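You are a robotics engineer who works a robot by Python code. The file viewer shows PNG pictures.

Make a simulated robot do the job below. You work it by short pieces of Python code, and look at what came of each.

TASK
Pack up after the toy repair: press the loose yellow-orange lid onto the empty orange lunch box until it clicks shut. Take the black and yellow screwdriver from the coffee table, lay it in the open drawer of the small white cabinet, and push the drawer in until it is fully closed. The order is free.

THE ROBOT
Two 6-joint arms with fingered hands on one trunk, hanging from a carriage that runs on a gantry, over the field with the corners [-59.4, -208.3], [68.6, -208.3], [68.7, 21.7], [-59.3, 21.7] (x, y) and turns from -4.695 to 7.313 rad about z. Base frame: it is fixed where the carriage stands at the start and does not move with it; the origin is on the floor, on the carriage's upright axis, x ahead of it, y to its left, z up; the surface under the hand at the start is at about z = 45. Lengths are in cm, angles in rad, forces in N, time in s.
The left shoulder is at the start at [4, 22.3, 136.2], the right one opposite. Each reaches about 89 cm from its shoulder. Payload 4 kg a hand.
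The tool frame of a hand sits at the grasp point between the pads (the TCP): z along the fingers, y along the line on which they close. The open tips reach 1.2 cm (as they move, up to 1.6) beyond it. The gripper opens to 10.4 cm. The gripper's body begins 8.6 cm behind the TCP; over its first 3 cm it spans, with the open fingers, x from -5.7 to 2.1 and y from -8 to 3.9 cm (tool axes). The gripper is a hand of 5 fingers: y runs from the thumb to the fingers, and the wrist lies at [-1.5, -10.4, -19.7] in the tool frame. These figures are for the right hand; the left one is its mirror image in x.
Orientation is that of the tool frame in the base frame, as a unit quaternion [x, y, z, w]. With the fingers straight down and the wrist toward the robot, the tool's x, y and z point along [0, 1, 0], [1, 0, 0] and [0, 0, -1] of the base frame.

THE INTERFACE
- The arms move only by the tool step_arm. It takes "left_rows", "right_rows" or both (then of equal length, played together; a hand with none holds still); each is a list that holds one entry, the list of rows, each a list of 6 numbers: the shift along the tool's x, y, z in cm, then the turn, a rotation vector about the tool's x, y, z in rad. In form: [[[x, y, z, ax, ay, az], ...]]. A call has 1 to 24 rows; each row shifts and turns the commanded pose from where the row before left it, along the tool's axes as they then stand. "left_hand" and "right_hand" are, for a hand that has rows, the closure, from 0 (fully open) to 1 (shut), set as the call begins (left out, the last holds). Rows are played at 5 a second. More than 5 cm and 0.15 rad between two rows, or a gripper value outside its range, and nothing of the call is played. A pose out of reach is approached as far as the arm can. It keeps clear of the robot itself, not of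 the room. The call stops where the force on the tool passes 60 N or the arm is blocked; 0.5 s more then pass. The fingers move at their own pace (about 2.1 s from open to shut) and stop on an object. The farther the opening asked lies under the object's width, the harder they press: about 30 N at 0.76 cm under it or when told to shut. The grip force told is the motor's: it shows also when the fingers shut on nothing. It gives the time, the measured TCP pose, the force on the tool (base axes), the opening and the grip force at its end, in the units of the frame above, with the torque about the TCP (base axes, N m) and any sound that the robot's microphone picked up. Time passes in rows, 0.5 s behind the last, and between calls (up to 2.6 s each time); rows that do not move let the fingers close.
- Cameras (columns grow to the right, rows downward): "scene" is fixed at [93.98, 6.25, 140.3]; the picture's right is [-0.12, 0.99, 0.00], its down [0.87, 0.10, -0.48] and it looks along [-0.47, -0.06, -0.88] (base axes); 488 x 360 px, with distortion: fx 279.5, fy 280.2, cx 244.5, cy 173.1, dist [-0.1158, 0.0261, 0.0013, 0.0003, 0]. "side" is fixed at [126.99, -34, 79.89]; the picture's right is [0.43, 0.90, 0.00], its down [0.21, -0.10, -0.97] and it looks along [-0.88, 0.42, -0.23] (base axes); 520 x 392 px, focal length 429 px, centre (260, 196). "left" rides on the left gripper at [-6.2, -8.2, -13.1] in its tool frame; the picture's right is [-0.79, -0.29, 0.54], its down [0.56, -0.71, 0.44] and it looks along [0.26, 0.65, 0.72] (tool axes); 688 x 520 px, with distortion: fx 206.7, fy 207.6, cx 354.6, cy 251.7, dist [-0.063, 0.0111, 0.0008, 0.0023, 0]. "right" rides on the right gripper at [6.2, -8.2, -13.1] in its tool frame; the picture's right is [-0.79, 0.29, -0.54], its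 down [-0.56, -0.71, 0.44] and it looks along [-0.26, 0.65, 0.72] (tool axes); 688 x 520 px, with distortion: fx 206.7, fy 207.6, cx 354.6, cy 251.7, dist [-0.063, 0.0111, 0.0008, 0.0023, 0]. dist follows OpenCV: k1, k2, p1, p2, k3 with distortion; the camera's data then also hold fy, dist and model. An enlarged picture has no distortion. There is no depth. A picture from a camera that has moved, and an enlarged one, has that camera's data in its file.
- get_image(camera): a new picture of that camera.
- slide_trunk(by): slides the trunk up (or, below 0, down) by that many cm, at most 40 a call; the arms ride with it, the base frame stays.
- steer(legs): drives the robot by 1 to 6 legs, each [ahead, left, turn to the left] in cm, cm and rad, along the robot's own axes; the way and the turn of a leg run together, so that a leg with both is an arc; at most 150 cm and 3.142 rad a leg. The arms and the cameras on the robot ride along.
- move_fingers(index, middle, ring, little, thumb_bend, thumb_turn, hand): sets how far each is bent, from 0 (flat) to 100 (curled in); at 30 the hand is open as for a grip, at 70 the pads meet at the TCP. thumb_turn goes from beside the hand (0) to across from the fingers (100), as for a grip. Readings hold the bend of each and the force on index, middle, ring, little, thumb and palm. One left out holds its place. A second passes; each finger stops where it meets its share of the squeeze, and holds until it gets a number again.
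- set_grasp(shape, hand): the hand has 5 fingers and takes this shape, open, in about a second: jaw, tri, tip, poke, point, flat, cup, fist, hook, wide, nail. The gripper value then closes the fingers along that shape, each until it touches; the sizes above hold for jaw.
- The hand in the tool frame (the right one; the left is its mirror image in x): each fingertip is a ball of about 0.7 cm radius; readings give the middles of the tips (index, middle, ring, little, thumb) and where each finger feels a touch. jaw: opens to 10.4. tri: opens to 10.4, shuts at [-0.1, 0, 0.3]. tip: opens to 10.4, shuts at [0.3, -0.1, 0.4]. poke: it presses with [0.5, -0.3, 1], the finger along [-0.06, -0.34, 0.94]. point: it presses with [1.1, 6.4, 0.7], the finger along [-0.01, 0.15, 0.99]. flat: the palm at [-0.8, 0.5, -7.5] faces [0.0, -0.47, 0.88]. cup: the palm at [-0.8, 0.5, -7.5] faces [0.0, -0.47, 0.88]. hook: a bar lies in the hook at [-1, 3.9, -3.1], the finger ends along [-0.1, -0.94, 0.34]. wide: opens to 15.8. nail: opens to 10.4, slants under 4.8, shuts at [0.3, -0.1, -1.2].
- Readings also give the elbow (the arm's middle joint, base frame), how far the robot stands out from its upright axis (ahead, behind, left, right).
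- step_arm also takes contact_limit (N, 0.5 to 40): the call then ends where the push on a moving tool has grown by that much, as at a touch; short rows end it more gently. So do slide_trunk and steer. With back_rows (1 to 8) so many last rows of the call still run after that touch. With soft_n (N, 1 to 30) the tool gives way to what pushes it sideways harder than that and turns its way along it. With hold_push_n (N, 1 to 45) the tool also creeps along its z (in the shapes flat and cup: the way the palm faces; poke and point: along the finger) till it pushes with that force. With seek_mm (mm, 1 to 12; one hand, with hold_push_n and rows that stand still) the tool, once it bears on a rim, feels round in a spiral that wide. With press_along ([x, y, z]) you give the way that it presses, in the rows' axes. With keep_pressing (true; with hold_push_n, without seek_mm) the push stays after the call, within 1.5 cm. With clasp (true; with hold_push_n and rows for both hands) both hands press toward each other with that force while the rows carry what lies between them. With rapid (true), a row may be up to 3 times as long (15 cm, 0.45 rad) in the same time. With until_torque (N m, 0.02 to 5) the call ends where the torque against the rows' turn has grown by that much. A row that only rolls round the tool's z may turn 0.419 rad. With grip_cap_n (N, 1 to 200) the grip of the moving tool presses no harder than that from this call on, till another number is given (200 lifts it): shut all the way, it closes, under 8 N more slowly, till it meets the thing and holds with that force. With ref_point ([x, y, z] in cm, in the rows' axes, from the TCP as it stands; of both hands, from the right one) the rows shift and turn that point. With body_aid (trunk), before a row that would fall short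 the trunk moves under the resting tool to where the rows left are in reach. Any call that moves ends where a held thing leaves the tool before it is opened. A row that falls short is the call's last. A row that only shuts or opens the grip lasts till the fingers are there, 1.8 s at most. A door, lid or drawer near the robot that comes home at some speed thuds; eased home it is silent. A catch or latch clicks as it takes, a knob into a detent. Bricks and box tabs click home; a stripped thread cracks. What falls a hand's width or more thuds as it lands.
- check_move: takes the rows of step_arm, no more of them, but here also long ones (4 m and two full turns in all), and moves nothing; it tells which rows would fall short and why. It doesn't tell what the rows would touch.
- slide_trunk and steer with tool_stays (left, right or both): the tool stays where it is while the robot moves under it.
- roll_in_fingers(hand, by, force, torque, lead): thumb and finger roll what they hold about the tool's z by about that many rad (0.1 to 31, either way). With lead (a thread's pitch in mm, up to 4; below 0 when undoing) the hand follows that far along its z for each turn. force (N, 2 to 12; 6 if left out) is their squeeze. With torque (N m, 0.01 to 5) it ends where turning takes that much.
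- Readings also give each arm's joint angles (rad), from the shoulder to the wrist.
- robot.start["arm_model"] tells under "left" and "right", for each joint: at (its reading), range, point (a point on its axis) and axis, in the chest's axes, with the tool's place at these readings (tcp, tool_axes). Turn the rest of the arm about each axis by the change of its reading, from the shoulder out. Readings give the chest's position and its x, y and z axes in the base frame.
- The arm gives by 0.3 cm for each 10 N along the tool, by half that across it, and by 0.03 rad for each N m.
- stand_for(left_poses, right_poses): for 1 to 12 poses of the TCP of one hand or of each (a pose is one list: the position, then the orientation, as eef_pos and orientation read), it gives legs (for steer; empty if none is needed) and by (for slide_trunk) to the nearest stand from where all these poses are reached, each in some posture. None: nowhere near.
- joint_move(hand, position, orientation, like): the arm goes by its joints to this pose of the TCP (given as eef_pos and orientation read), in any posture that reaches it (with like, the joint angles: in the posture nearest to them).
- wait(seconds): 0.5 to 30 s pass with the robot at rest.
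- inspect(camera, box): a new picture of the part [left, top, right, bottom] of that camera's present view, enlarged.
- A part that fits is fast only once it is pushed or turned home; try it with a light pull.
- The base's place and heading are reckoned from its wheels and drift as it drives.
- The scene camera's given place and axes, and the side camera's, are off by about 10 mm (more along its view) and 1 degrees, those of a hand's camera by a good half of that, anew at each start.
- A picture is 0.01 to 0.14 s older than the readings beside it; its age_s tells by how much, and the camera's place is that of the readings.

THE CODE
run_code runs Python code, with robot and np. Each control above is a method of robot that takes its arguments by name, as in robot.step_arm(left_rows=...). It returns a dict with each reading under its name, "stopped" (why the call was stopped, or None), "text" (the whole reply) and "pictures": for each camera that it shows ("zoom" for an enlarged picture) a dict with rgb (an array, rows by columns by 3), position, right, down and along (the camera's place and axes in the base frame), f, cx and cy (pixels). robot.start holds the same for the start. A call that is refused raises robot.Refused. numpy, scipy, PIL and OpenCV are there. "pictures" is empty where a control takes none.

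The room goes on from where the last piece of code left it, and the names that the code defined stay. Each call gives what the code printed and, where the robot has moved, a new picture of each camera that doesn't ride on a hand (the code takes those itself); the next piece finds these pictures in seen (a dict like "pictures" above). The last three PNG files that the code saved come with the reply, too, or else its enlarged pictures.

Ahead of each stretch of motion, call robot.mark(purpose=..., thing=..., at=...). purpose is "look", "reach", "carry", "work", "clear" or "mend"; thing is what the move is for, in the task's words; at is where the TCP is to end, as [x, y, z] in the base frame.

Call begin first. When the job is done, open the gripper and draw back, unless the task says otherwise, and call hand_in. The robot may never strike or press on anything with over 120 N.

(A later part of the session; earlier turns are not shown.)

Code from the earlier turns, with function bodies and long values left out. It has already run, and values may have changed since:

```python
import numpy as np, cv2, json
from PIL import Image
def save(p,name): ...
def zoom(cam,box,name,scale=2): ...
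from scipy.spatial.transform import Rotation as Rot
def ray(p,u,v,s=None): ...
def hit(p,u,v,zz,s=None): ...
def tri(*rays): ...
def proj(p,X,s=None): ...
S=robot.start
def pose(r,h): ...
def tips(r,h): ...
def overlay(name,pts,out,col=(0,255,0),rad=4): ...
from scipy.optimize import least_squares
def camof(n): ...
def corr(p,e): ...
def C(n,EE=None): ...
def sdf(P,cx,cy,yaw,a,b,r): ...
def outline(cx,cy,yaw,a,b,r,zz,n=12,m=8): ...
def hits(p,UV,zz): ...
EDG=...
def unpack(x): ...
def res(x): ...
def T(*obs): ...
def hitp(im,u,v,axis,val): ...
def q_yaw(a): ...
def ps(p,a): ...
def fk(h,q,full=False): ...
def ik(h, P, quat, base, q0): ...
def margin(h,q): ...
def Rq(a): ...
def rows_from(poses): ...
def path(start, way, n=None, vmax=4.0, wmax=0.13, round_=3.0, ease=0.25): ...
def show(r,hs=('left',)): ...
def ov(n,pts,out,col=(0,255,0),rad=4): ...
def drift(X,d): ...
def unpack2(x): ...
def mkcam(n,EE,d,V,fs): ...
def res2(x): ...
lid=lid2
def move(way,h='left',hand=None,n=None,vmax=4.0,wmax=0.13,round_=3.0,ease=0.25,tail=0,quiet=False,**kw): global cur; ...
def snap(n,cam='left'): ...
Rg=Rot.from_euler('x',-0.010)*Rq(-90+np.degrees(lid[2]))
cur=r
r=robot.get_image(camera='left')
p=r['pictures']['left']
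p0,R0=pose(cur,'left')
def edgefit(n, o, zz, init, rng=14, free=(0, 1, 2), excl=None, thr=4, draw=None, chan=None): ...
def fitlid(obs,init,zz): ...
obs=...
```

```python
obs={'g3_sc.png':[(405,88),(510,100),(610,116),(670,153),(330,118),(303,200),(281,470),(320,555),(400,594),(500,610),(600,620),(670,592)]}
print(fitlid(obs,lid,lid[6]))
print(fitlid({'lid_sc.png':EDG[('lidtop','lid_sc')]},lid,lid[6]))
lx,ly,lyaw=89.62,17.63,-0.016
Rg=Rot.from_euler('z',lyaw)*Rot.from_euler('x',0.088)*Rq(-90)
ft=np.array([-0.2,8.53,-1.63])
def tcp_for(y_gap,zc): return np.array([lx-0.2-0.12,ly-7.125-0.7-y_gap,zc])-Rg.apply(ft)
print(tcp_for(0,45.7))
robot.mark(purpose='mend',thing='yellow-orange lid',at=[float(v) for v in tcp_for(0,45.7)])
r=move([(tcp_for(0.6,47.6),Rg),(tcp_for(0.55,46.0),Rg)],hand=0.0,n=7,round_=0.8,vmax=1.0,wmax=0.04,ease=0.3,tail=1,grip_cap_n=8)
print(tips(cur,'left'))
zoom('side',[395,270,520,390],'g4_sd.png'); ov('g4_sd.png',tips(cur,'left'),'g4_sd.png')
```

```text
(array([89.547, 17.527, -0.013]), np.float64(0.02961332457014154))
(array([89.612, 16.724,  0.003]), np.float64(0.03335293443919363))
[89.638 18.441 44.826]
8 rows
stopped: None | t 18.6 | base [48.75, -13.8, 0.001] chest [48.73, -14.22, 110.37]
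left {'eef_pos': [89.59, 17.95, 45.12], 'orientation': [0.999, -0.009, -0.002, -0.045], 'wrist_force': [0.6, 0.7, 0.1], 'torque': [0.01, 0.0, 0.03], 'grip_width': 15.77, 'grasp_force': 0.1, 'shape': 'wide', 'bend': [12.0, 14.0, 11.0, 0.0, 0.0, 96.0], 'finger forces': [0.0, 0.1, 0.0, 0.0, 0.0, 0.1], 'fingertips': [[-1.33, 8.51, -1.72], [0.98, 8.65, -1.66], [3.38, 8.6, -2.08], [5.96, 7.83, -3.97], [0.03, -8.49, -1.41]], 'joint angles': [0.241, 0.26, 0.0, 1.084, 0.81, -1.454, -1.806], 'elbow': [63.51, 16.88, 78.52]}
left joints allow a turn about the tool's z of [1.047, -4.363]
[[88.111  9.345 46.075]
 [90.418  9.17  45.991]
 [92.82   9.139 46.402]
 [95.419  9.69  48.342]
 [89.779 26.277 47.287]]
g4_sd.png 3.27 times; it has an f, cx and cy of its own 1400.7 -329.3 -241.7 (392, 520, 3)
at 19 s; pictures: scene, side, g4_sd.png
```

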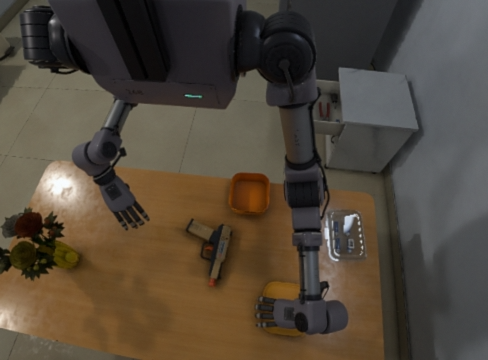

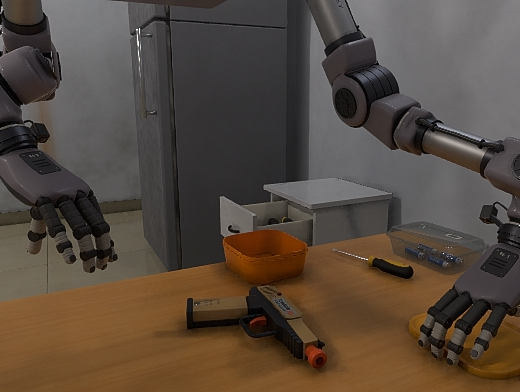

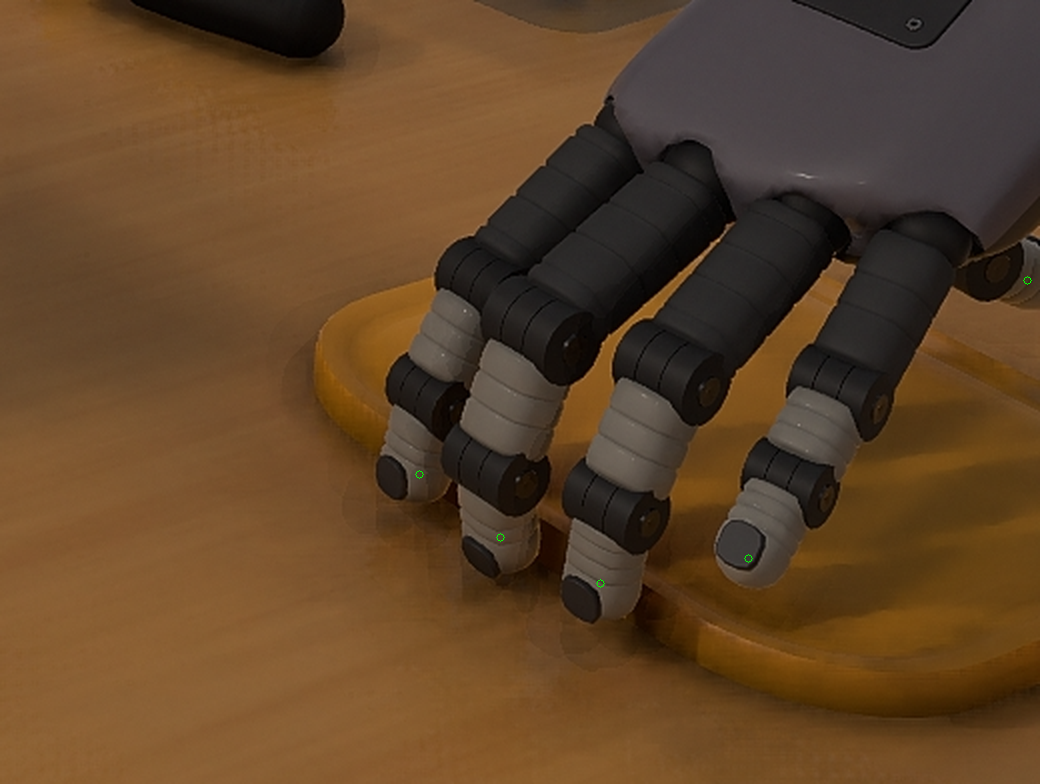

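```python
p0,R0=pose(cur,'left')
r=move([(p0+[0,0.5,-0.38],R0)],n=2,ease=0.01,tail=1)
print(tips(cur,'left'))
r=robot.move_fingers(hand='left',thumb_bend=10); cur=r; show(r); print(tips(cur,'left'))
zoom('side',[395,270,520,390],'g5_sd.png'); ov('g5_sd.png',tips(cur,'left'),'g5_sd.png')
zoom('left',[250,170,520,500],'g5_L.png')
```

```text
3 rows
stopped: None | t 19.7 | base [48.75, -13.8, 0.001] chest [48.75, -14.22, 110.37]
left {'eef_pos': [89.56, 18.45, 44.73], 'orientation': [0.999, -0.008, -0.001, -0.045], 'wrist_force': [-0.1, -0.3, 1.6], 'torque': [-0.14, 0.01, 0.03], 'grip_width': 15.77, 'grasp_force': 0.1, 'shape': 'wide', 'bend': [11.0, 13.0, 11.0, 0.0, 0.0, 96.0], 'finger forces': [0.1, 1.6, 0.0, 0.0, 0.0, 0.0], 'fingertips': [[-1.33, 8.51, -1.72], [1.02, 8.74, -1.67], [3.38, 8.6, -2.08], [5.96, 7.83, -3.97], [0.03, -8.49, -1.41]], 'touch': [None, [1.09, 9.17, -0.94], None, None, None], 'joint angles': [0.253, 0.267, 0.0, 1.052, 0.822, -1.443, -1.827], 'elbow': [64.01, 17.12, 78.82]}
left joints allow a turn about the tool's z of [0.873, -4.363]
[[88.096  9.842 45.682]
 [90.442  9.58  45.605]
 [92.804  9.645 46.019]
 [95.398 10.201 47.964]
 [89.728 26.777 46.897]]
stopped: None | t 21.0 | base [48.75, -13.8, 0.001] chest [48.75, -14.23, 110.37]
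left {'eef_pos': [89.54, 18.44, 44.72], 'orientation': [0.999, -0.007, -0.002, -0.044], 'wrist_force': [0.6, -0.4, 1.1], 'mean force': [0.58, -0.76, 1.27], 'torque': [-0.13, 0.0, 0.03], 'grip_width': 14.97, 'grasp_force': 0.8, 'shape': 'fingers', 'bend': [11.0, 13.0, 11.0, 0.0, 2.0, 96.0], 'finger forces': [0.1, 1.5, 0.0, 0.0, 0.0, 0.0], 'fingertips': [[-1.33, 8.51, -1.72], [1.02, 8.74, -1.67], [3.38, 8.6, -2.08], [5.96, 7.83, -3.97], [-0.11, -7.86, -0.8]], 'touch': [None, [1.11, 9.12, -0.96], None, None, None], 'joint angles': [0.253, 0.267, 0.0, 1.052, 0.822, -1.443, -1.827], 'elbow': [63.88, 17.22, 79.03]}
[[88.095  9.831 45.692]
 [90.442  9.574 45.611]
 [92.805  9.645 46.021]
 [95.402 10.21  47.959]
 [89.544 26.2   46.208]]
g5_sd.png 3.27 times; it has an f, cx and cy of its own 1400.7 -329.3 -241.7 (392, 520, 3)
g5_L.png 1.46 times; it has an f, cx and cy of its own 301.2 297.4 124.0 (516, 688, 3)
at 21 s; pictures: scene, side, g5_sd.png, g5_L.png
```

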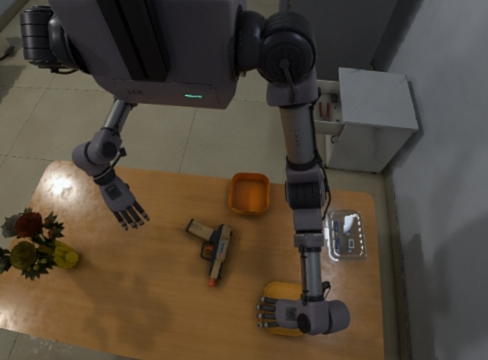

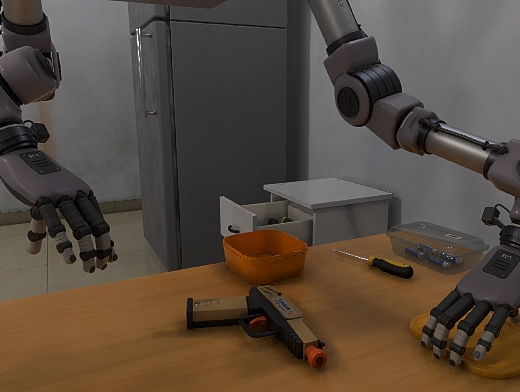

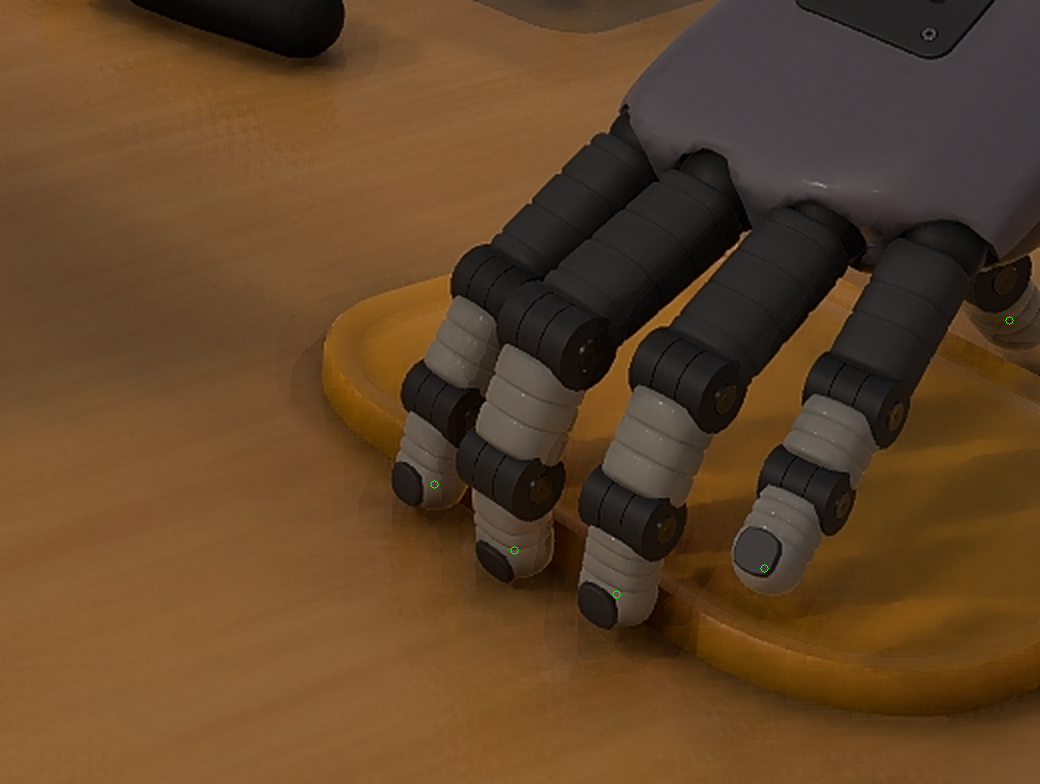

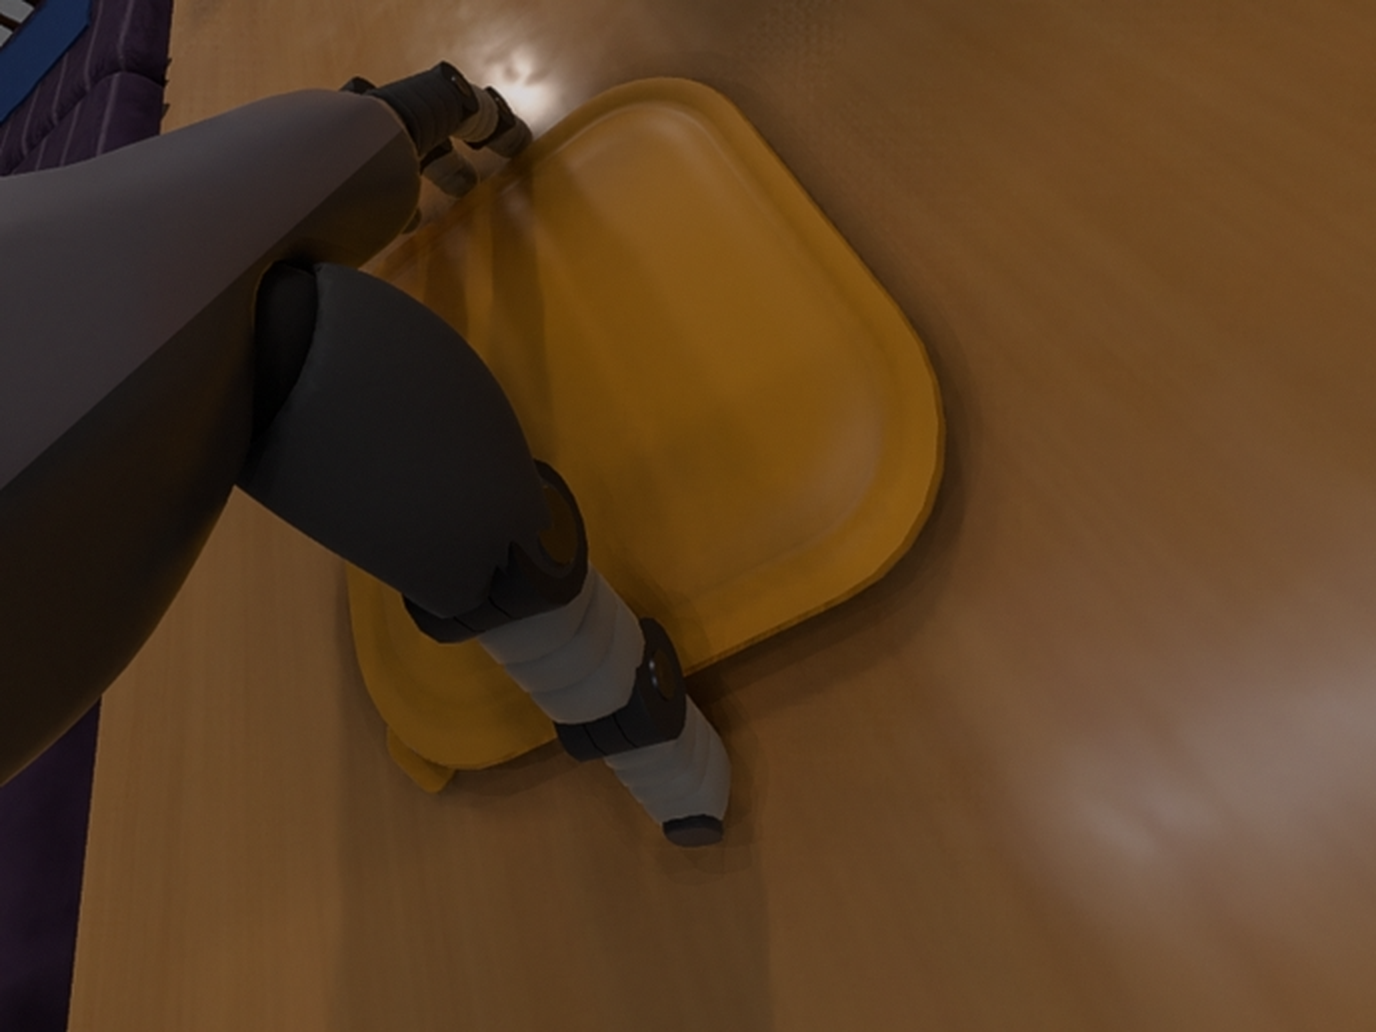

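```python
r=robot.move_fingers(hand='left',thumb_bend=32); cur=r; show(r); print(tips(cur,'left'))
zoom('side',[440,280,520,360],'g6_sd.png'); ov('g6_sd.png',tips(cur,'left'),'g6_sd.png')
zoom('left',[250,170,520,500],'g6_L.png')
```

```text
stopped: None | t 22.0 | base [48.75, -13.8, 0.001] chest [48.76, -14.18, 110.37]
left {'eef_pos': [89.57, 18.61, 44.97], 'orientation': [0.999, -0.008, -0.002, -0.049], 'wrist_force': [-0.1, 1.6, 4.2], 'mean force': [0.22, 0.32, 2.67], 'torque': [0.16, -0.01, -0.04], 'grip_width': 14.22, 'grasp_force': 6.8, 'shape': 'fingers', 'bend': [10.0, 13.0, 10.0, 0.0, 20.0, 96.0], 'finger forces': [3.1, 1.9, 0.8, 0.1, 7.1, 0.0], 'fingertips': [[-1.51, 8.73, -1.91], [1.02, 8.74, -1.67], [3.38, 8.6, -2.08], [5.96, 7.83, -3.97], [-0.2, -6.97, -0.17]], 'touch': [[-1.44, 8.13, -1.81], [1.13, 8.54, -1.37], [3.49, 8.13, -1.81], None, [-0.14, -6.17, -0.41]], 'joint angles': [0.25, 0.265, 0.0, 1.061, 0.81, -1.445, -1.822], 'elbow': [63.72, 17.06, 78.82]}
[[87.925  9.76  46.024]
 [90.454  9.733 45.772]
 [92.817  9.795 46.183]
 [95.415 10.336 48.126]
 [89.483 25.532 45.822]]
g6_sd.png 4.90 times; it has an f, cx and cy of its own 2101.1 -754.0 -411.6 (392, 520, 3)
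g6_L.png 1.46 times; it has an f, cx and cy of its own 301.2 297.4 124.0 (516, 688, 3)
at 22 s; pictures: scene, side, g6_sd.png, g6_L.png
```

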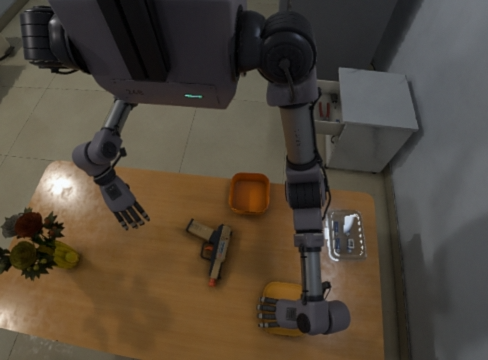

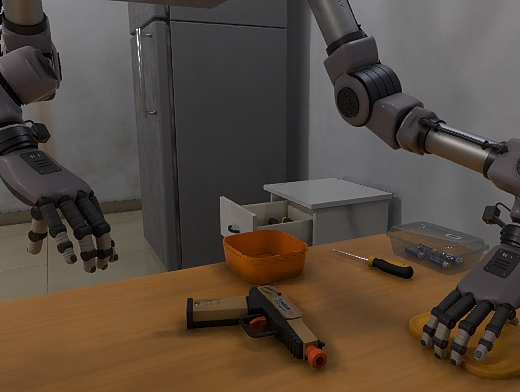

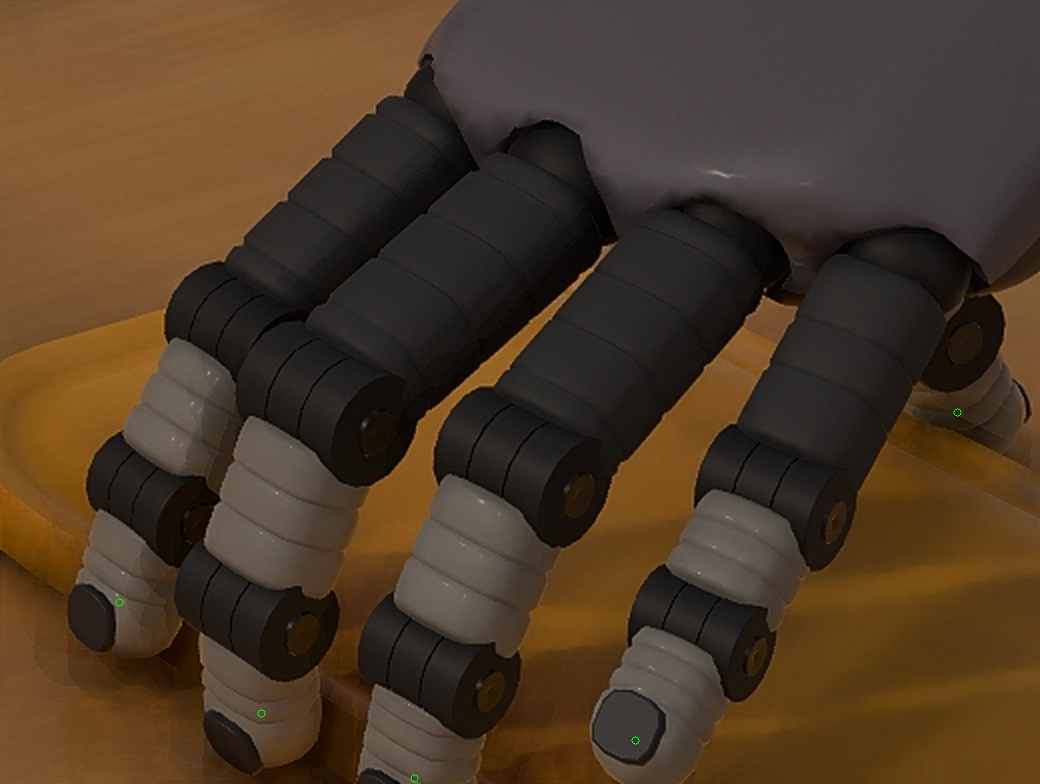

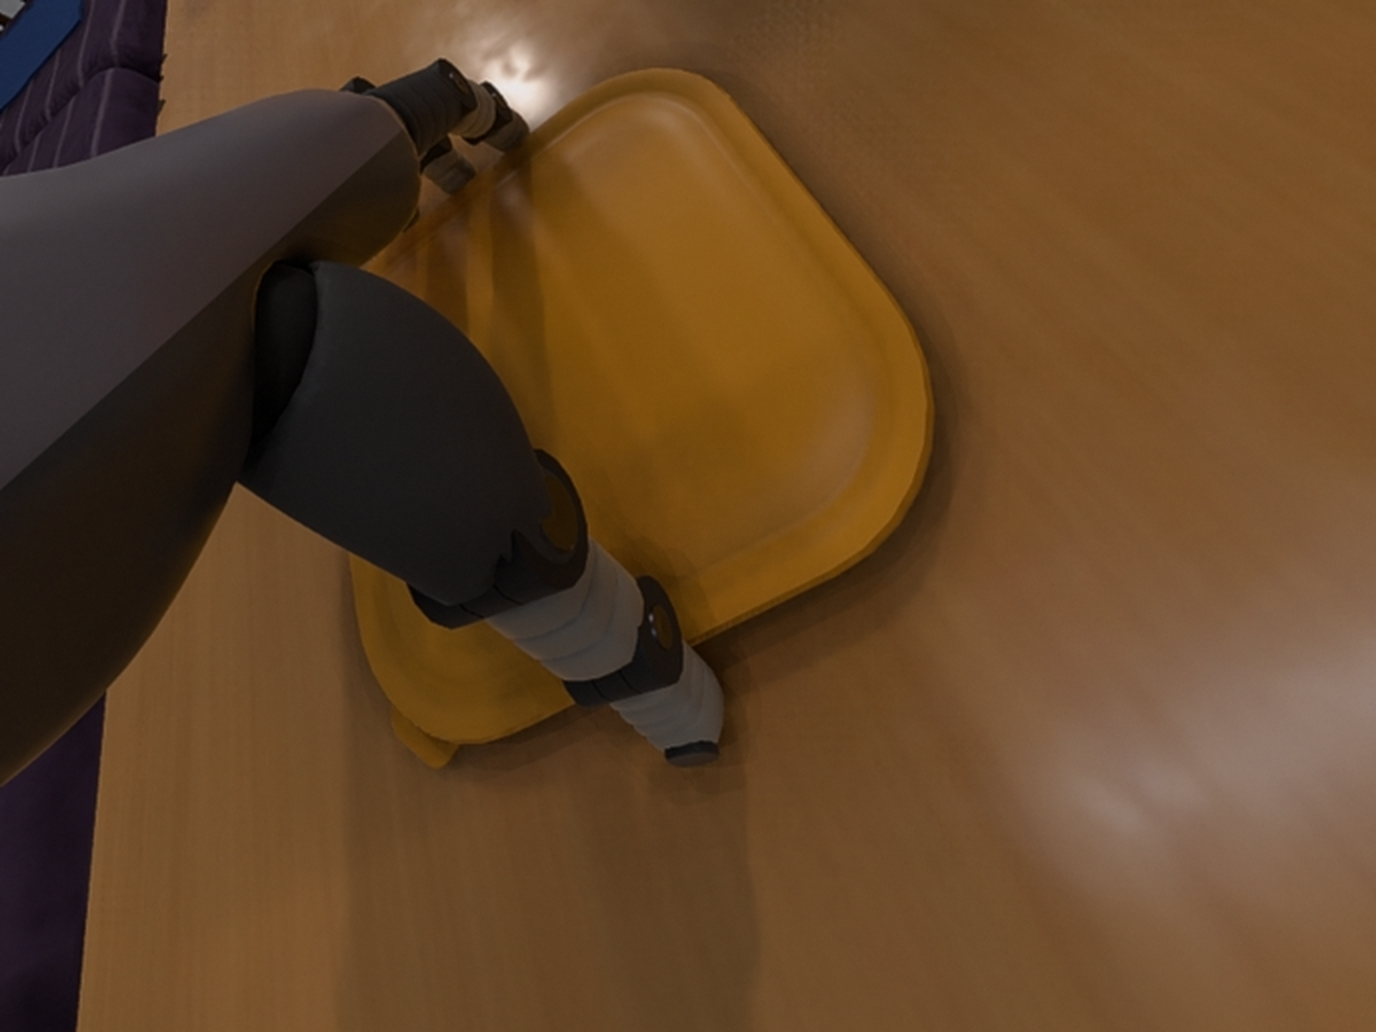

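```python
robot.mark(purpose='carry',thing='yellow-orange lid',at=[53.0,3.1,52.3])
p0,R0=pose(cur,'left')
r=move([(p0+[0,0,2.4],R0)],n=6,ease=0.4,tail=1)
print(tips(cur,'left'))
zoom('side',[395,260,520,380],'g7_sd.png')
zoom('left',[250,170,520,500],'g7_L.png')
```

```text
7 rows
stopped: stopped in row 6 (left hand): the held thing left the tool; the commanded pose is now the measured one | t 23.6 | base [48.75, -13.8, 0.001] chest [48.74, -14.23, 110.37]
left {'eef_pos': [89.62, 18.56, 46.76], 'orientation': [0.999, -0.008, -0.004, -0.046], 'wrist_force': [0.7, 0.2, 0.7], 'torque': [0.01, -0.01, 0.02], 'grip_width': 12.55, 'grasp_force': 0.0, 'shape': 'fingers', 'bend': [13.0, 14.0, 11.0, 0.0, 32.0, 96.0], 'finger forces': [0.0, 0.0, 0.0, 0.0, 0.0, 0.0], 'fingertips': [[-1.38, 8.36, -1.61], [1.11, 8.6, -1.67], [3.36, 8.52, -1.9], [5.96, 7.83, -3.97], [-0.33, -5.55, 0.32]], 'joint angles': [0.216, 0.281, 0.0, 1.168, 0.827, -1.496, -1.766], 'elbow': [62.88, 17.89, 78.7]}
left joints allow a turn about the tool's z of [1.396, -4.363]
stopped in row 6 (left hand) the held thing left the tool; the commanded pose is now the measured one
[[88.115 10.11  47.608]
 [90.601  9.827 47.623]
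 [92.854  9.85  47.84 ]
 [95.48  10.306 49.942]
 [89.378 24.12  46.954]]
g7_sd.png 3.27 times; it has an f, cx and cy of its own 1400.7 -329.3 -209.1 (392, 520, 3)
g7_L.png 1.46 times; it has an f, cx and cy of its own 301.2 297.4 124.0 (516, 688, 3)
at 24 s; pictures: scene, side, g7_sd.png, g7_L.png
```

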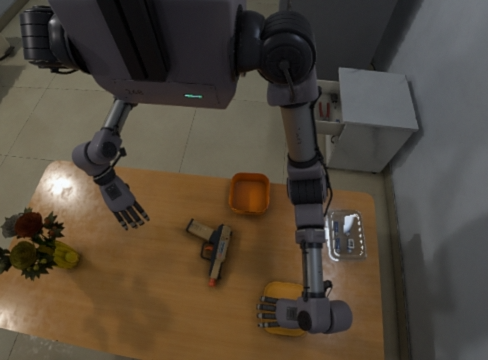

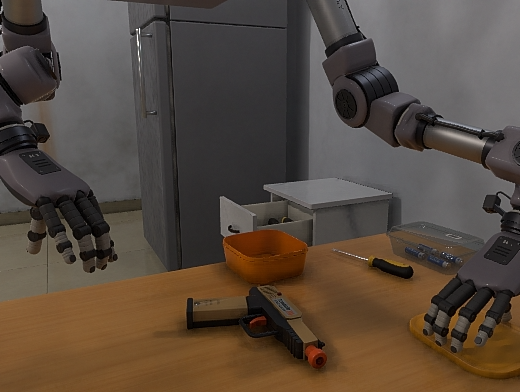

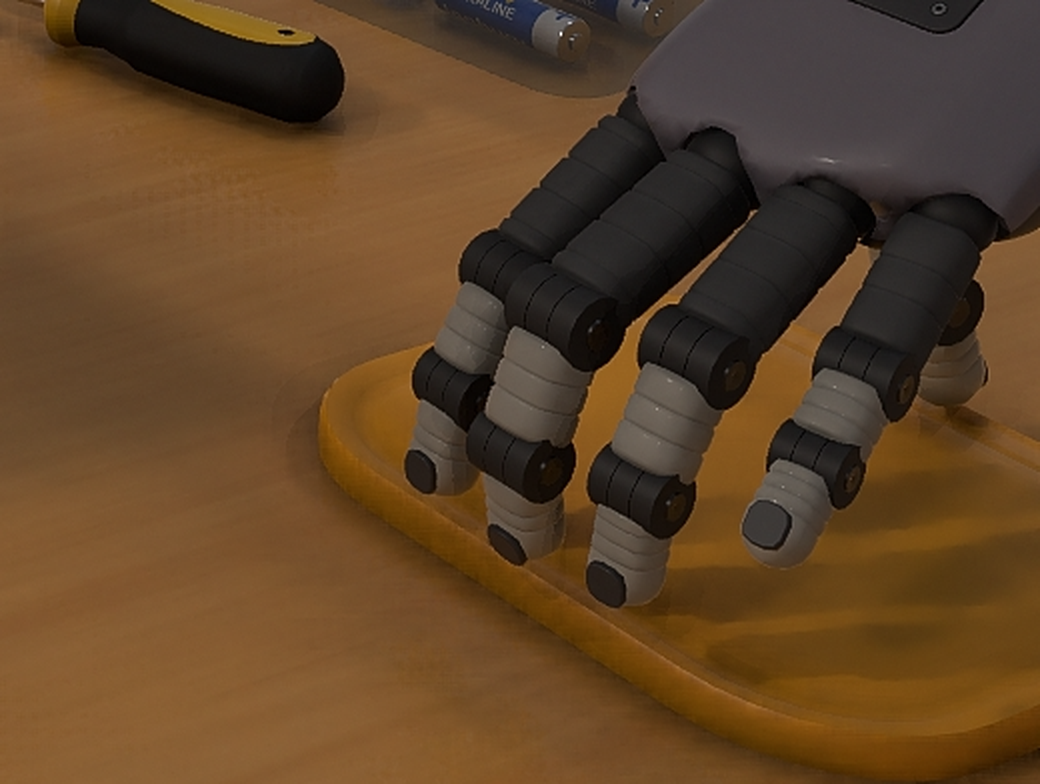

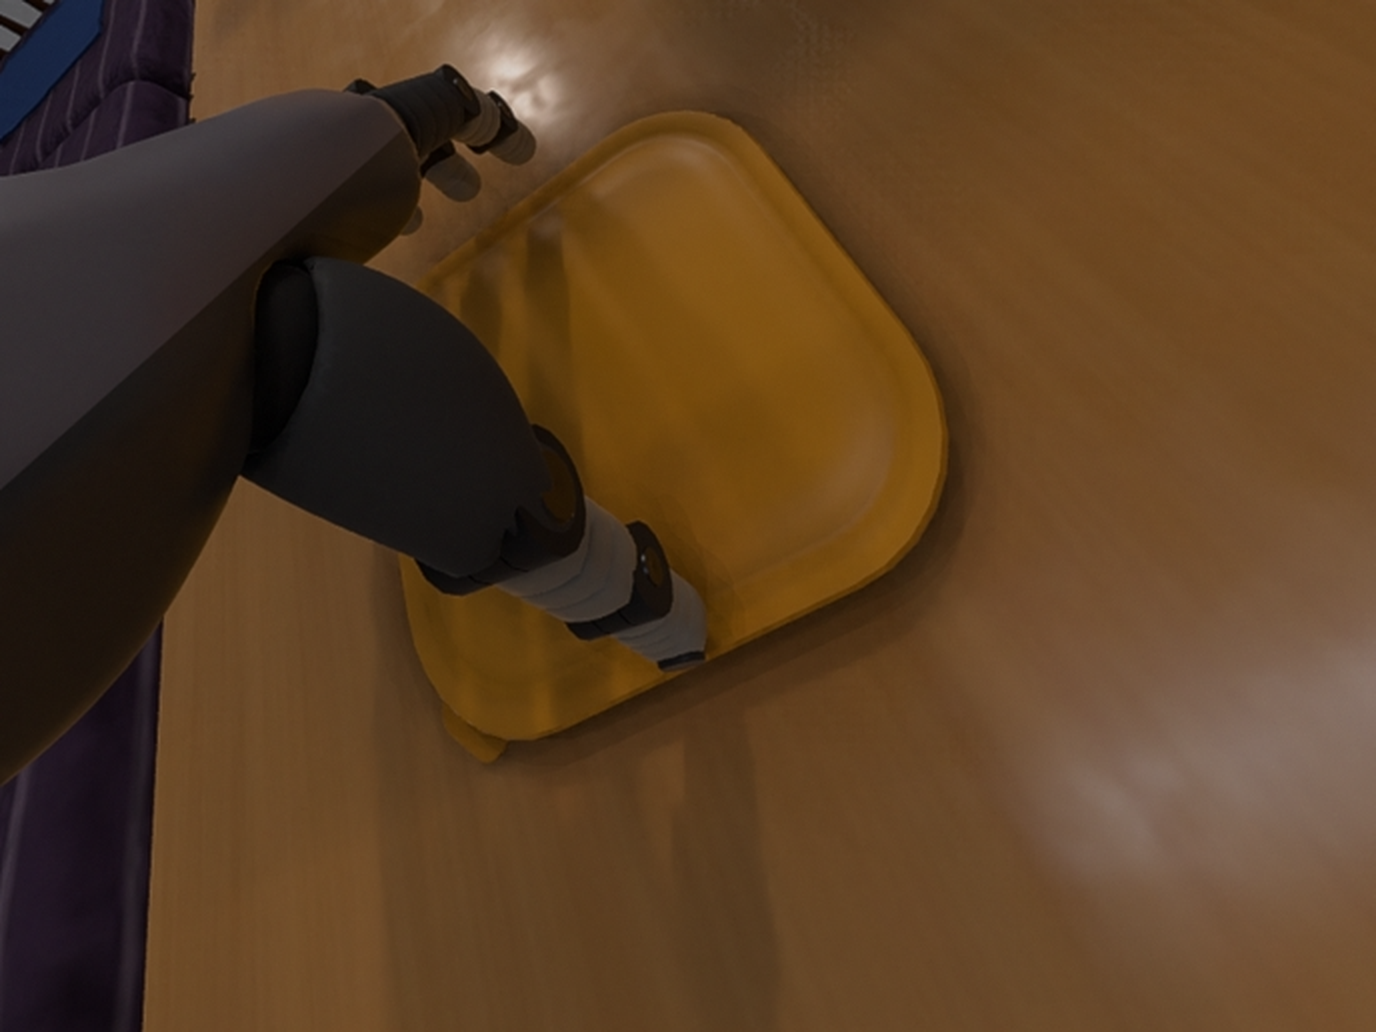

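```python
zoom('scene',[245,272,320,345],'g7_sc.png')
obs={'g7_L.png':[(690,111),(750,139),(820,232),(900,333),(944,420),(935,510),(880,573),(780,622),(620,699),(530,738),(450,710),(410,620),(600,160),(500,220)]}
print(fitlid(obs,lid,lid[6]))
def clasp_R(h,th,ix,roll):
    # thumb->index line along +x, top of the hand leaning outward by roll
    e=np.array(ix,float)-th; e/=np.linalg.norm(e)
    zt=np.array([0,0,1.]); zt=zt-e*(e@zt); zt/=np.linalg.norm(zt)
    A=np.c_[e,np.cross(zt,e),zt]
    s=1 if h=='right' else -1
    zw=np.array([0,s*np.sin(roll),-np.cos(roll)]); ew=np.array([1.,0,0])
    B=np.c_[ew,np.cross(zw,ew),zw]
    return Rot.from_matrix(B@A.T)
def clasp_pose(h,th,ix,roll,c,yaw,half,zc):
    R=Rot.from_euler('z',yaw)*clasp_R(h,th,ix,roll); s=-1 if h=='right' else 1
    mid=np.array([c[0],c[1],zc])+Rot.from_euler('z',yaw).apply([0,s*half,0])
    return mid-R.apply((np.array(th)+ix)/2),R
thR=np.array([0,-3.4,.55]);ixR=np.array([.9,3.3,.7]); mir=np.array([-1,1,1])
b=np.array(cur['robot x, y, heading'][:2])
for D in (34,40):
  for roll in (18,25):
    print('D',D,'roll',roll)
    a={}
    for h,th,ix in(('left',thR*mir,ixR*mir),('right',thR,ixR)):
        pz=[clasp_pose(h,th,ix,np.radians(roll),b+[D,0],0,7.83,zc) for zc in (56,45.7,53)]
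        for P_,R_ in pz[1:]:
            q,e,pts=ik(h,P_,R_.as_quat(),(b[0],b[1],0,110.4),np.array(S[h+'_joint angles'])); print('  ',h,q,round(e,2),pts[3]-[*b,0],pts[5]-[*b,0])
        a[h+'_rows']=[rows_from([pose(cur,h)]+[(pose(cur,h)[0]+[0,0,8 if h=='left' else 0],pose(cur,h)[1])]+pz)]
    print([l[:230] for l in robot.check_move(**a)['text'].split('\n') if 'fingertips' not in l])
```

```text
g7_sc.png 4.48 times; it has an f, cx and cy of its own 1252.7 65.0 -448.0 (360, 488, 3)
(array([89.662, 17.859, -0.01 ]), np.float64(0.035391398661946516))
D 34 roll 18
   left [-0.362 -0.382  0.     1.594 -0.06  -0.583  0.026] 0.0 [-4.479  9.488 79.458] [23.    14.561 64.655]
   left [-0.406 -0.401  0.     1.869  0.015 -0.827 -0.055] 2.14 [-5.741  8.858 80.104] [23.473 16.995 70.985]
   right [-0.362 -0.382  0.     1.594 -0.06  -0.583  0.026] 0.0 [-4.482 -9.486 79.459] [ 22.994 -14.564  64.653]
   right [-0.407 -0.401  0.     1.869  0.015 -0.827 -0.055] 2.14 [-5.746 -8.853 80.107] [ 23.466 -16.994  70.984]
["left hand would fall short: row 2, 3, 4 (row 2: the arm would meet the robot's body; short by 6.0 cm and 0.419 rad; the last pose is in reach with the trunk moved by 15.0 cm; with body_aid the robot looks for a place from which th", "right hand would fall short: row 2, 3, 4 (row 2: the arm would meet the robot's body; short by 15.9 cm and 0.785 rad; the last pose is in reach with the trunk moved by 15.0 cm; with body_aid the robot looks for a place from which "]
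D 34 roll 25
   left [-0.356 -0.311  0.     1.617  0.168 -0.628 -0.026] 0.0 [-4.565 11.765 78.634] [23.    16.821 63.694]
   left [-0.42  -0.401  0.     1.892  0.099 -0.847 -0.044] 0.2 [-6.141  8.858 80.236] [23.044 17.044 70.897]
   right [-0.356 -0.311  0.     1.617  0.168 -0.628 -0.026] 0.0 [ -4.568 -11.764  78.634] [ 22.994 -16.823  63.691]
   right [-0.42  -0.401  0.     1.892  0.099 -0.847 -0.044] 0.19 [-6.145 -8.853 80.238] [ 23.038 -17.042  70.896]
["left hand would fall short: row 2, 3, 4 (row 2: the arm would meet the robot's body; short by 4.4 cm and 0.332 rad; the last pose is in reach with the trunk moved by -5.0 cm; with body_aid the robot looks for a place from which th", "right hand would fall short: row 2, 3, 4 (row 2: the arm would meet the robot's body; short by 14.6 cm and 0.75 rad; the last pose is in reach with the trunk moved by -5.0 cm; with body_aid the robot looks for a place from which t"]
D 40 roll 18
   left [-0.197 -0.345  0.     1.458 -0.103 -0.606  0.124] 0.0 [ 0.643 10.679 78.041] [28.999 14.561 64.655]
   left [-0.243 -0.401  0.     1.738 -0.086 -0.844  0.046] 0.96 [-0.683  8.858 78.923] [29.29  15.642 71.536]
   right [-0.197 -0.345  0.     1.459 -0.103 -0.607  0.124] 0.0 [  0.64  -10.675  78.042] [ 28.994 -14.564  64.653]
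   right [-0.243 -0.401  0.     1.738 -0.086 -0.844  0.046] 0.96 [-0.688 -8.853 78.925] [ 29.284 -15.642  71.534]
["left hand would fall short: row 2, 3, 4 (row 2: the arm would meet the robot's body; short by 5.3 cm and 0.401 rad; the last pose is in reach with the trunk moved by 15.0 cm; with body_aid the robot looks for a place from which th", "right hand would fall short: row 2, 3, 4 (row 2: the arm would meet the robot's body; short by 19.8 cm and 0.785 rad; the last pose is in reach with the trunk moved by 15.0 cm; with body_aid the robot looks for a place from which "]
D 40 roll 25
   left [-0.192 -0.283  0.     1.482  0.13  -0.642  0.058] 0.0 [ 0.667 12.699 77.383] [29.    16.821 63.693]
   left [-0.251 -0.363  0.     1.762  0.052 -0.867  0.055] 0.0 [-1.042 10.07  78.487] [29.    16.821 70.993]
   right [-0.192 -0.283  0.     1.482  0.13  -0.642  0.058] 0.0 [  0.663 -12.698  77.383] [ 28.994 -16.823  63.691]
   right [-0.251 -0.363  0.     1.762  0.052 -0.868  0.055] 0.0 [ -1.045 -10.069  78.488] [ 28.994 -16.823  70.991]
["left hand would fall short: row 2, 3, 4 (row 2: the arm would meet the robot's body; short by 3.7 cm and 0.279 rad; the last pose is in reach with the trunk moved by -5.0 cm; with body_aid the robot looks for a place from which th", "right hand would fall short: row 2, 3, 4 (row 2: the arm would meet the robot's body; short by 17.9 cm and 0.733 rad; the last pose is in reach with the trunk moved by -5.0 cm; with body_aid the robot looks for a place from which "]
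at 24 s; pictures: scene, side, g7_sc.png
```

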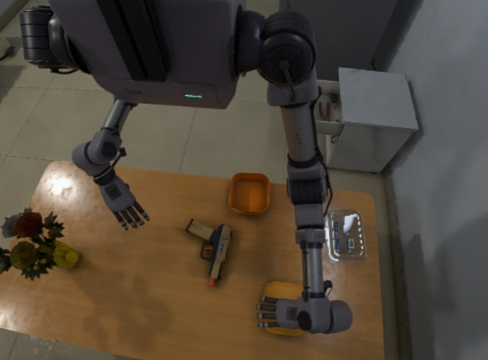

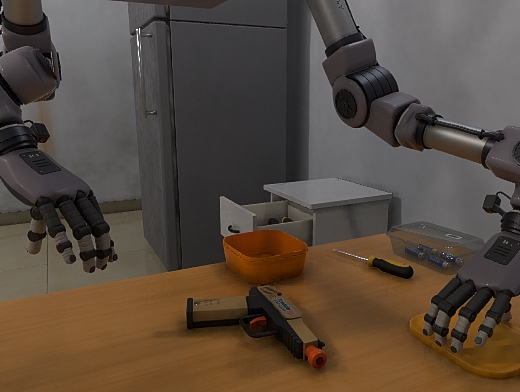

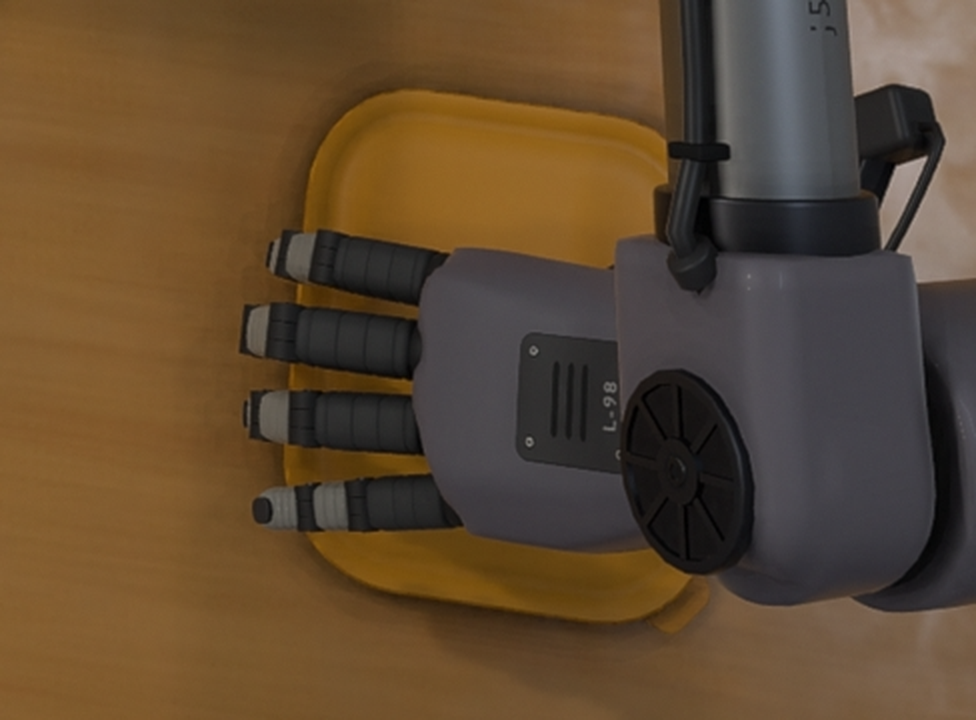

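```python
obs={'g7_sc.png':[(408,89),(510,100),(610,116),(660,143),(335,118),(308,200),(285,470),(325,555),(405,594),(500,609),(600,621),(675,592)]}
print(fitlid(obs,lid,lid[6]))
robot.mark(purpose='mend',thing='yellow-orange lid',at=[89.6,1.0,47])
r=robot.move_fingers(hand='right',index=15,middle=15,ring=15,little=5,thumb_bend=10,thumb_turn=10); cur=r; show(r,('right',))
zoom('side',[0,140,150,290],'r1_sd.png'); ov('r1_sd.png',tips(cur,'right'),'r1_sd.png')
```

```text
(array([89.552, 17.683, -0.015]), np.float64(0.024648372292850773))
stopped: None | t 24.8 | base [48.75, -13.8, 0.001] chest [48.74, -14.22, 110.37]
right {'eef_pos': [66.58, -33.31, 58.96], 'orientation': [0.382, 0.924, -0.002, 0.0], 'wrist_force': [-0.4, 1.0, 0.0], 'mean force': [0.17, 0.12, 0.32], 'torque': [-0.03, 0.01, -0.02], 'grip_width': 14.0, 'grasp_force': 0.1, 'shape': 'fingers', 'bend': [18.0, 15.0, 15.0, 16.0, 2.0, 58.0], 'finger forces': [0.1, 0.0, 0.0, 0.0, 0.1, 0.1], 'fingertips': [[1.25, 7.43, -0.57], [-1.0, 8.47, -0.31], [-3.28, 8.0, -0.79], [-5.68, 6.4, -2.45], [5.79, -7.36, -2.02]], 'joint angles': [-0.826, -0.019, 0.0, 2.393, 0.48, -1.138, -0.915], 'elbow': [29.47, -35.64, 84.93]}
r1_sd.png 2.61 times; it has an f, cx and cy of its own 1120.6 679.5 146.3 (392, 520, 3)
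at 25 s; pictures: scene, side, r1_sd.png
```

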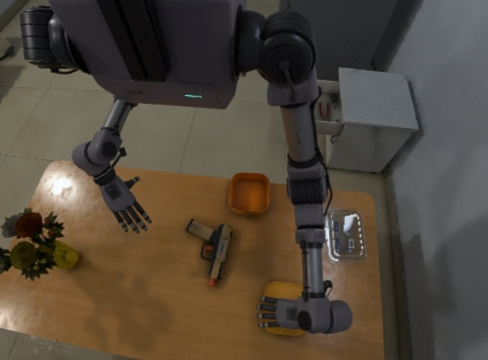

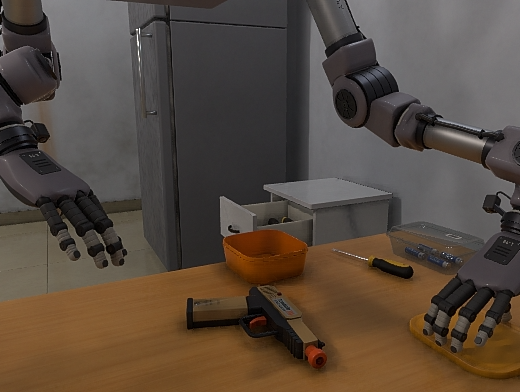

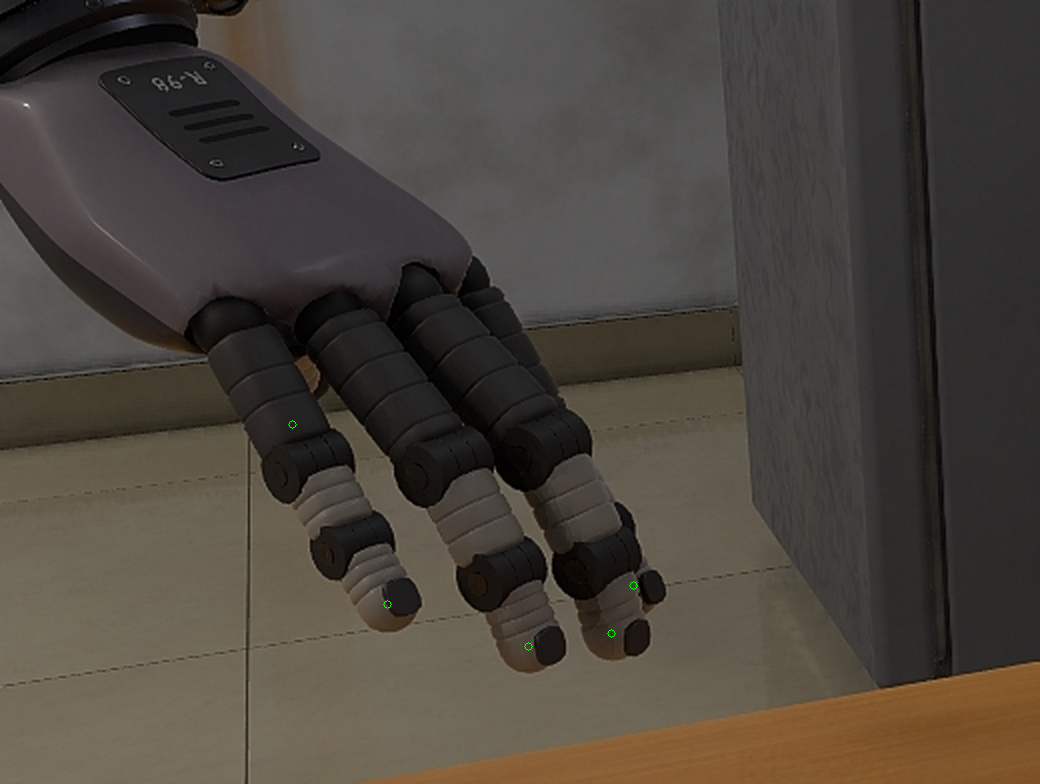

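```python
def cl_R(h,ix,md,pitch=0.0):
    # index->middle line along +x, fingers pointing inward
    e=np.array(md,float)-ix; e/=np.linalg.norm(e)
    zt=np.array([0,0,1.]); zt=zt-e*(e@zt); zt/=np.linalg.norm(zt)
    A=np.c_[e,np.cross(zt,e),zt]
    s=1 if h=='right' else -1
    zw=np.array([0,s*np.sin(pitch),-np.cos(pitch)]); ew=np.array([1.,0,0])
    B=np.c_[ew,np.cross(zw,ew),zw]
    return Rot.from_matrix(B@A.T)
def cl_pose(h,ix,md,c,yaw,half,zc,pitch=0.0):
    R=Rot.from_euler('z',yaw)*cl_R(h,ix,md,pitch); s=-1 if h=='right' else 1
    mid=np.array([c[0],c[1],zc])+Rot.from_euler('z',yaw).apply([0,s*half,0])
    return mid-R.apply((np.array(md)+ix)/2),R
ixR=np.array([1.25,7.6,-0.65]);mdR=np.array([-1.0,8.47,-0.31])
b=np.array(cur['robot x, y, heading'][:2])
for D in (36,40):
    print('D',D)
    a={}
    for h,ix,md in(('left',ixR*mir,mdR*mir),('right',ixR,mdR)):
        pz=[cl_pose(h,ix,md,b+[D,0],0,7.9,zc) for zc in (54,45.7,54,50)]
        for P_,R_ in pz[1:3]:
            q,e,pts=ik(h,P_,R_.as_quat(),(b[0],b[1],0,110.4),np.array(cur[h+'_joint angles'])); print('  ',h,P_-[*b,0],q,round(e,2),pts[3]-[*b,0],pts[5]-[*b,0])
        a[h+'_rows']=[rows_from([pose(cur,h)]+[(pose(cur,h)[0]+[0,0,6 if h=='left' else 0],pose(cur,h)[1])]+pz)]
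    print([l[:230] for l in robot.check_move(**a)['text'].split('\n') if 'fingertips' not in l])
PL,RL=cl_pose('left',ixR*mir,mdR*mir,[89.6,17.7],-0.014,9.0,50)
print(PL,RL.apply([0,1,0]),RL.apply([0,0,1]))
print(ik('left',PL,RL.as_quat(),(b[0],b[1],0,110.4),np.array(cur['left_joint angles'])))
pp=path(pose(cur,'left'),[(pose(cur,'left')[0]+[0,1,3],pose(cur,'left')[1]),(PL,RL)],vmax=2.5)
print(len(pp),robot.check_move(left_rows=[rows_from(pp)])['text'])
```

```text
D 36
   left [33.313 15.439 44.837] [-0.233 -0.041  0.     1.63   0.641 -1.102 -1.474] 0.0 [-0.984 20.902 76.244] [28.22  25.708 64.039]
   left [33.313 15.439 53.137] [-0.292 -0.064  0.     1.94   0.567 -1.314 -1.328] 0.0 [-2.972 20.113 76.636] [28.219 25.707 72.339]
   right [ 33.313 -15.439  44.837] [-0.233 -0.04   0.     1.63   0.642 -1.102 -1.474] 0.0 [ -0.987 -20.911  76.243] [ 28.215 -25.716  64.034]
   right [ 33.313 -15.439  53.137] [-0.292 -0.063  0.     1.94   0.568 -1.314 -1.328] 0.0 [ -2.976 -20.128  76.635] [ 28.215 -25.716  72.334]
['every row is in reach']
D 40
   left [37.313 15.439 44.837] [-0.121 -0.038  0.     1.529  0.639 -1.108 -1.463] 0.0 [ 2.859 20.997 75.898] [32.22  25.708 64.039]
   left [37.313 15.439 53.137] [-0.177 -0.058  0.     1.844  0.566 -1.324 -1.311] 0.0 [ 0.919 20.313 76.049] [32.219 25.707 72.339]
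   right [ 37.313 -15.439  44.837] [-0.121 -0.038  0.     1.529  0.64  -1.108 -1.463] 0.0 [  2.857 -21.005  75.897] [ 32.215 -25.716  64.034]
   right [ 37.313 -15.439  53.137] [-0.177 -0.057  0.     1.844  0.567 -1.324 -1.311] 0.0 [  0.915 -20.325  76.048] [ 32.215 -25.716  72.334]
['every row is in reach']
[87.145 34.275 49.137] [ 0.344 -0.938  0.05 ] [ 0.14  -0.002 -0.99 ]
(array([ 0.084,  0.67 ,  0.   ,  1.076,  1.452, -1.215, -1.826]), np.float64(2.9412070570802065e-14), array([[ 52.75 ,   1.44 , 110.4  ],
       [ 52.75 ,   8.5  , 110.4  ],
       [ 53.423,  14.914, 102.335],
       [ 58.025,  29.873,  83.777],
       [ 65.74 ,  34.438,  78.636],
       [ 82.198,  44.615,  68.34 ],
       [ 83.947,  41.508,  64.154]]))
11 every row is in reach
left fingertips at the last pose, as now bent (base frame): [[88.4, 25.9, 50.9], [90.8, 26.4, 51.3], [92.9, 27.3, 51.9], [94.8, 28.9, 54.3], [85.0, 39.2, 48.5]]
at 25 s; pictures: scene, side
```

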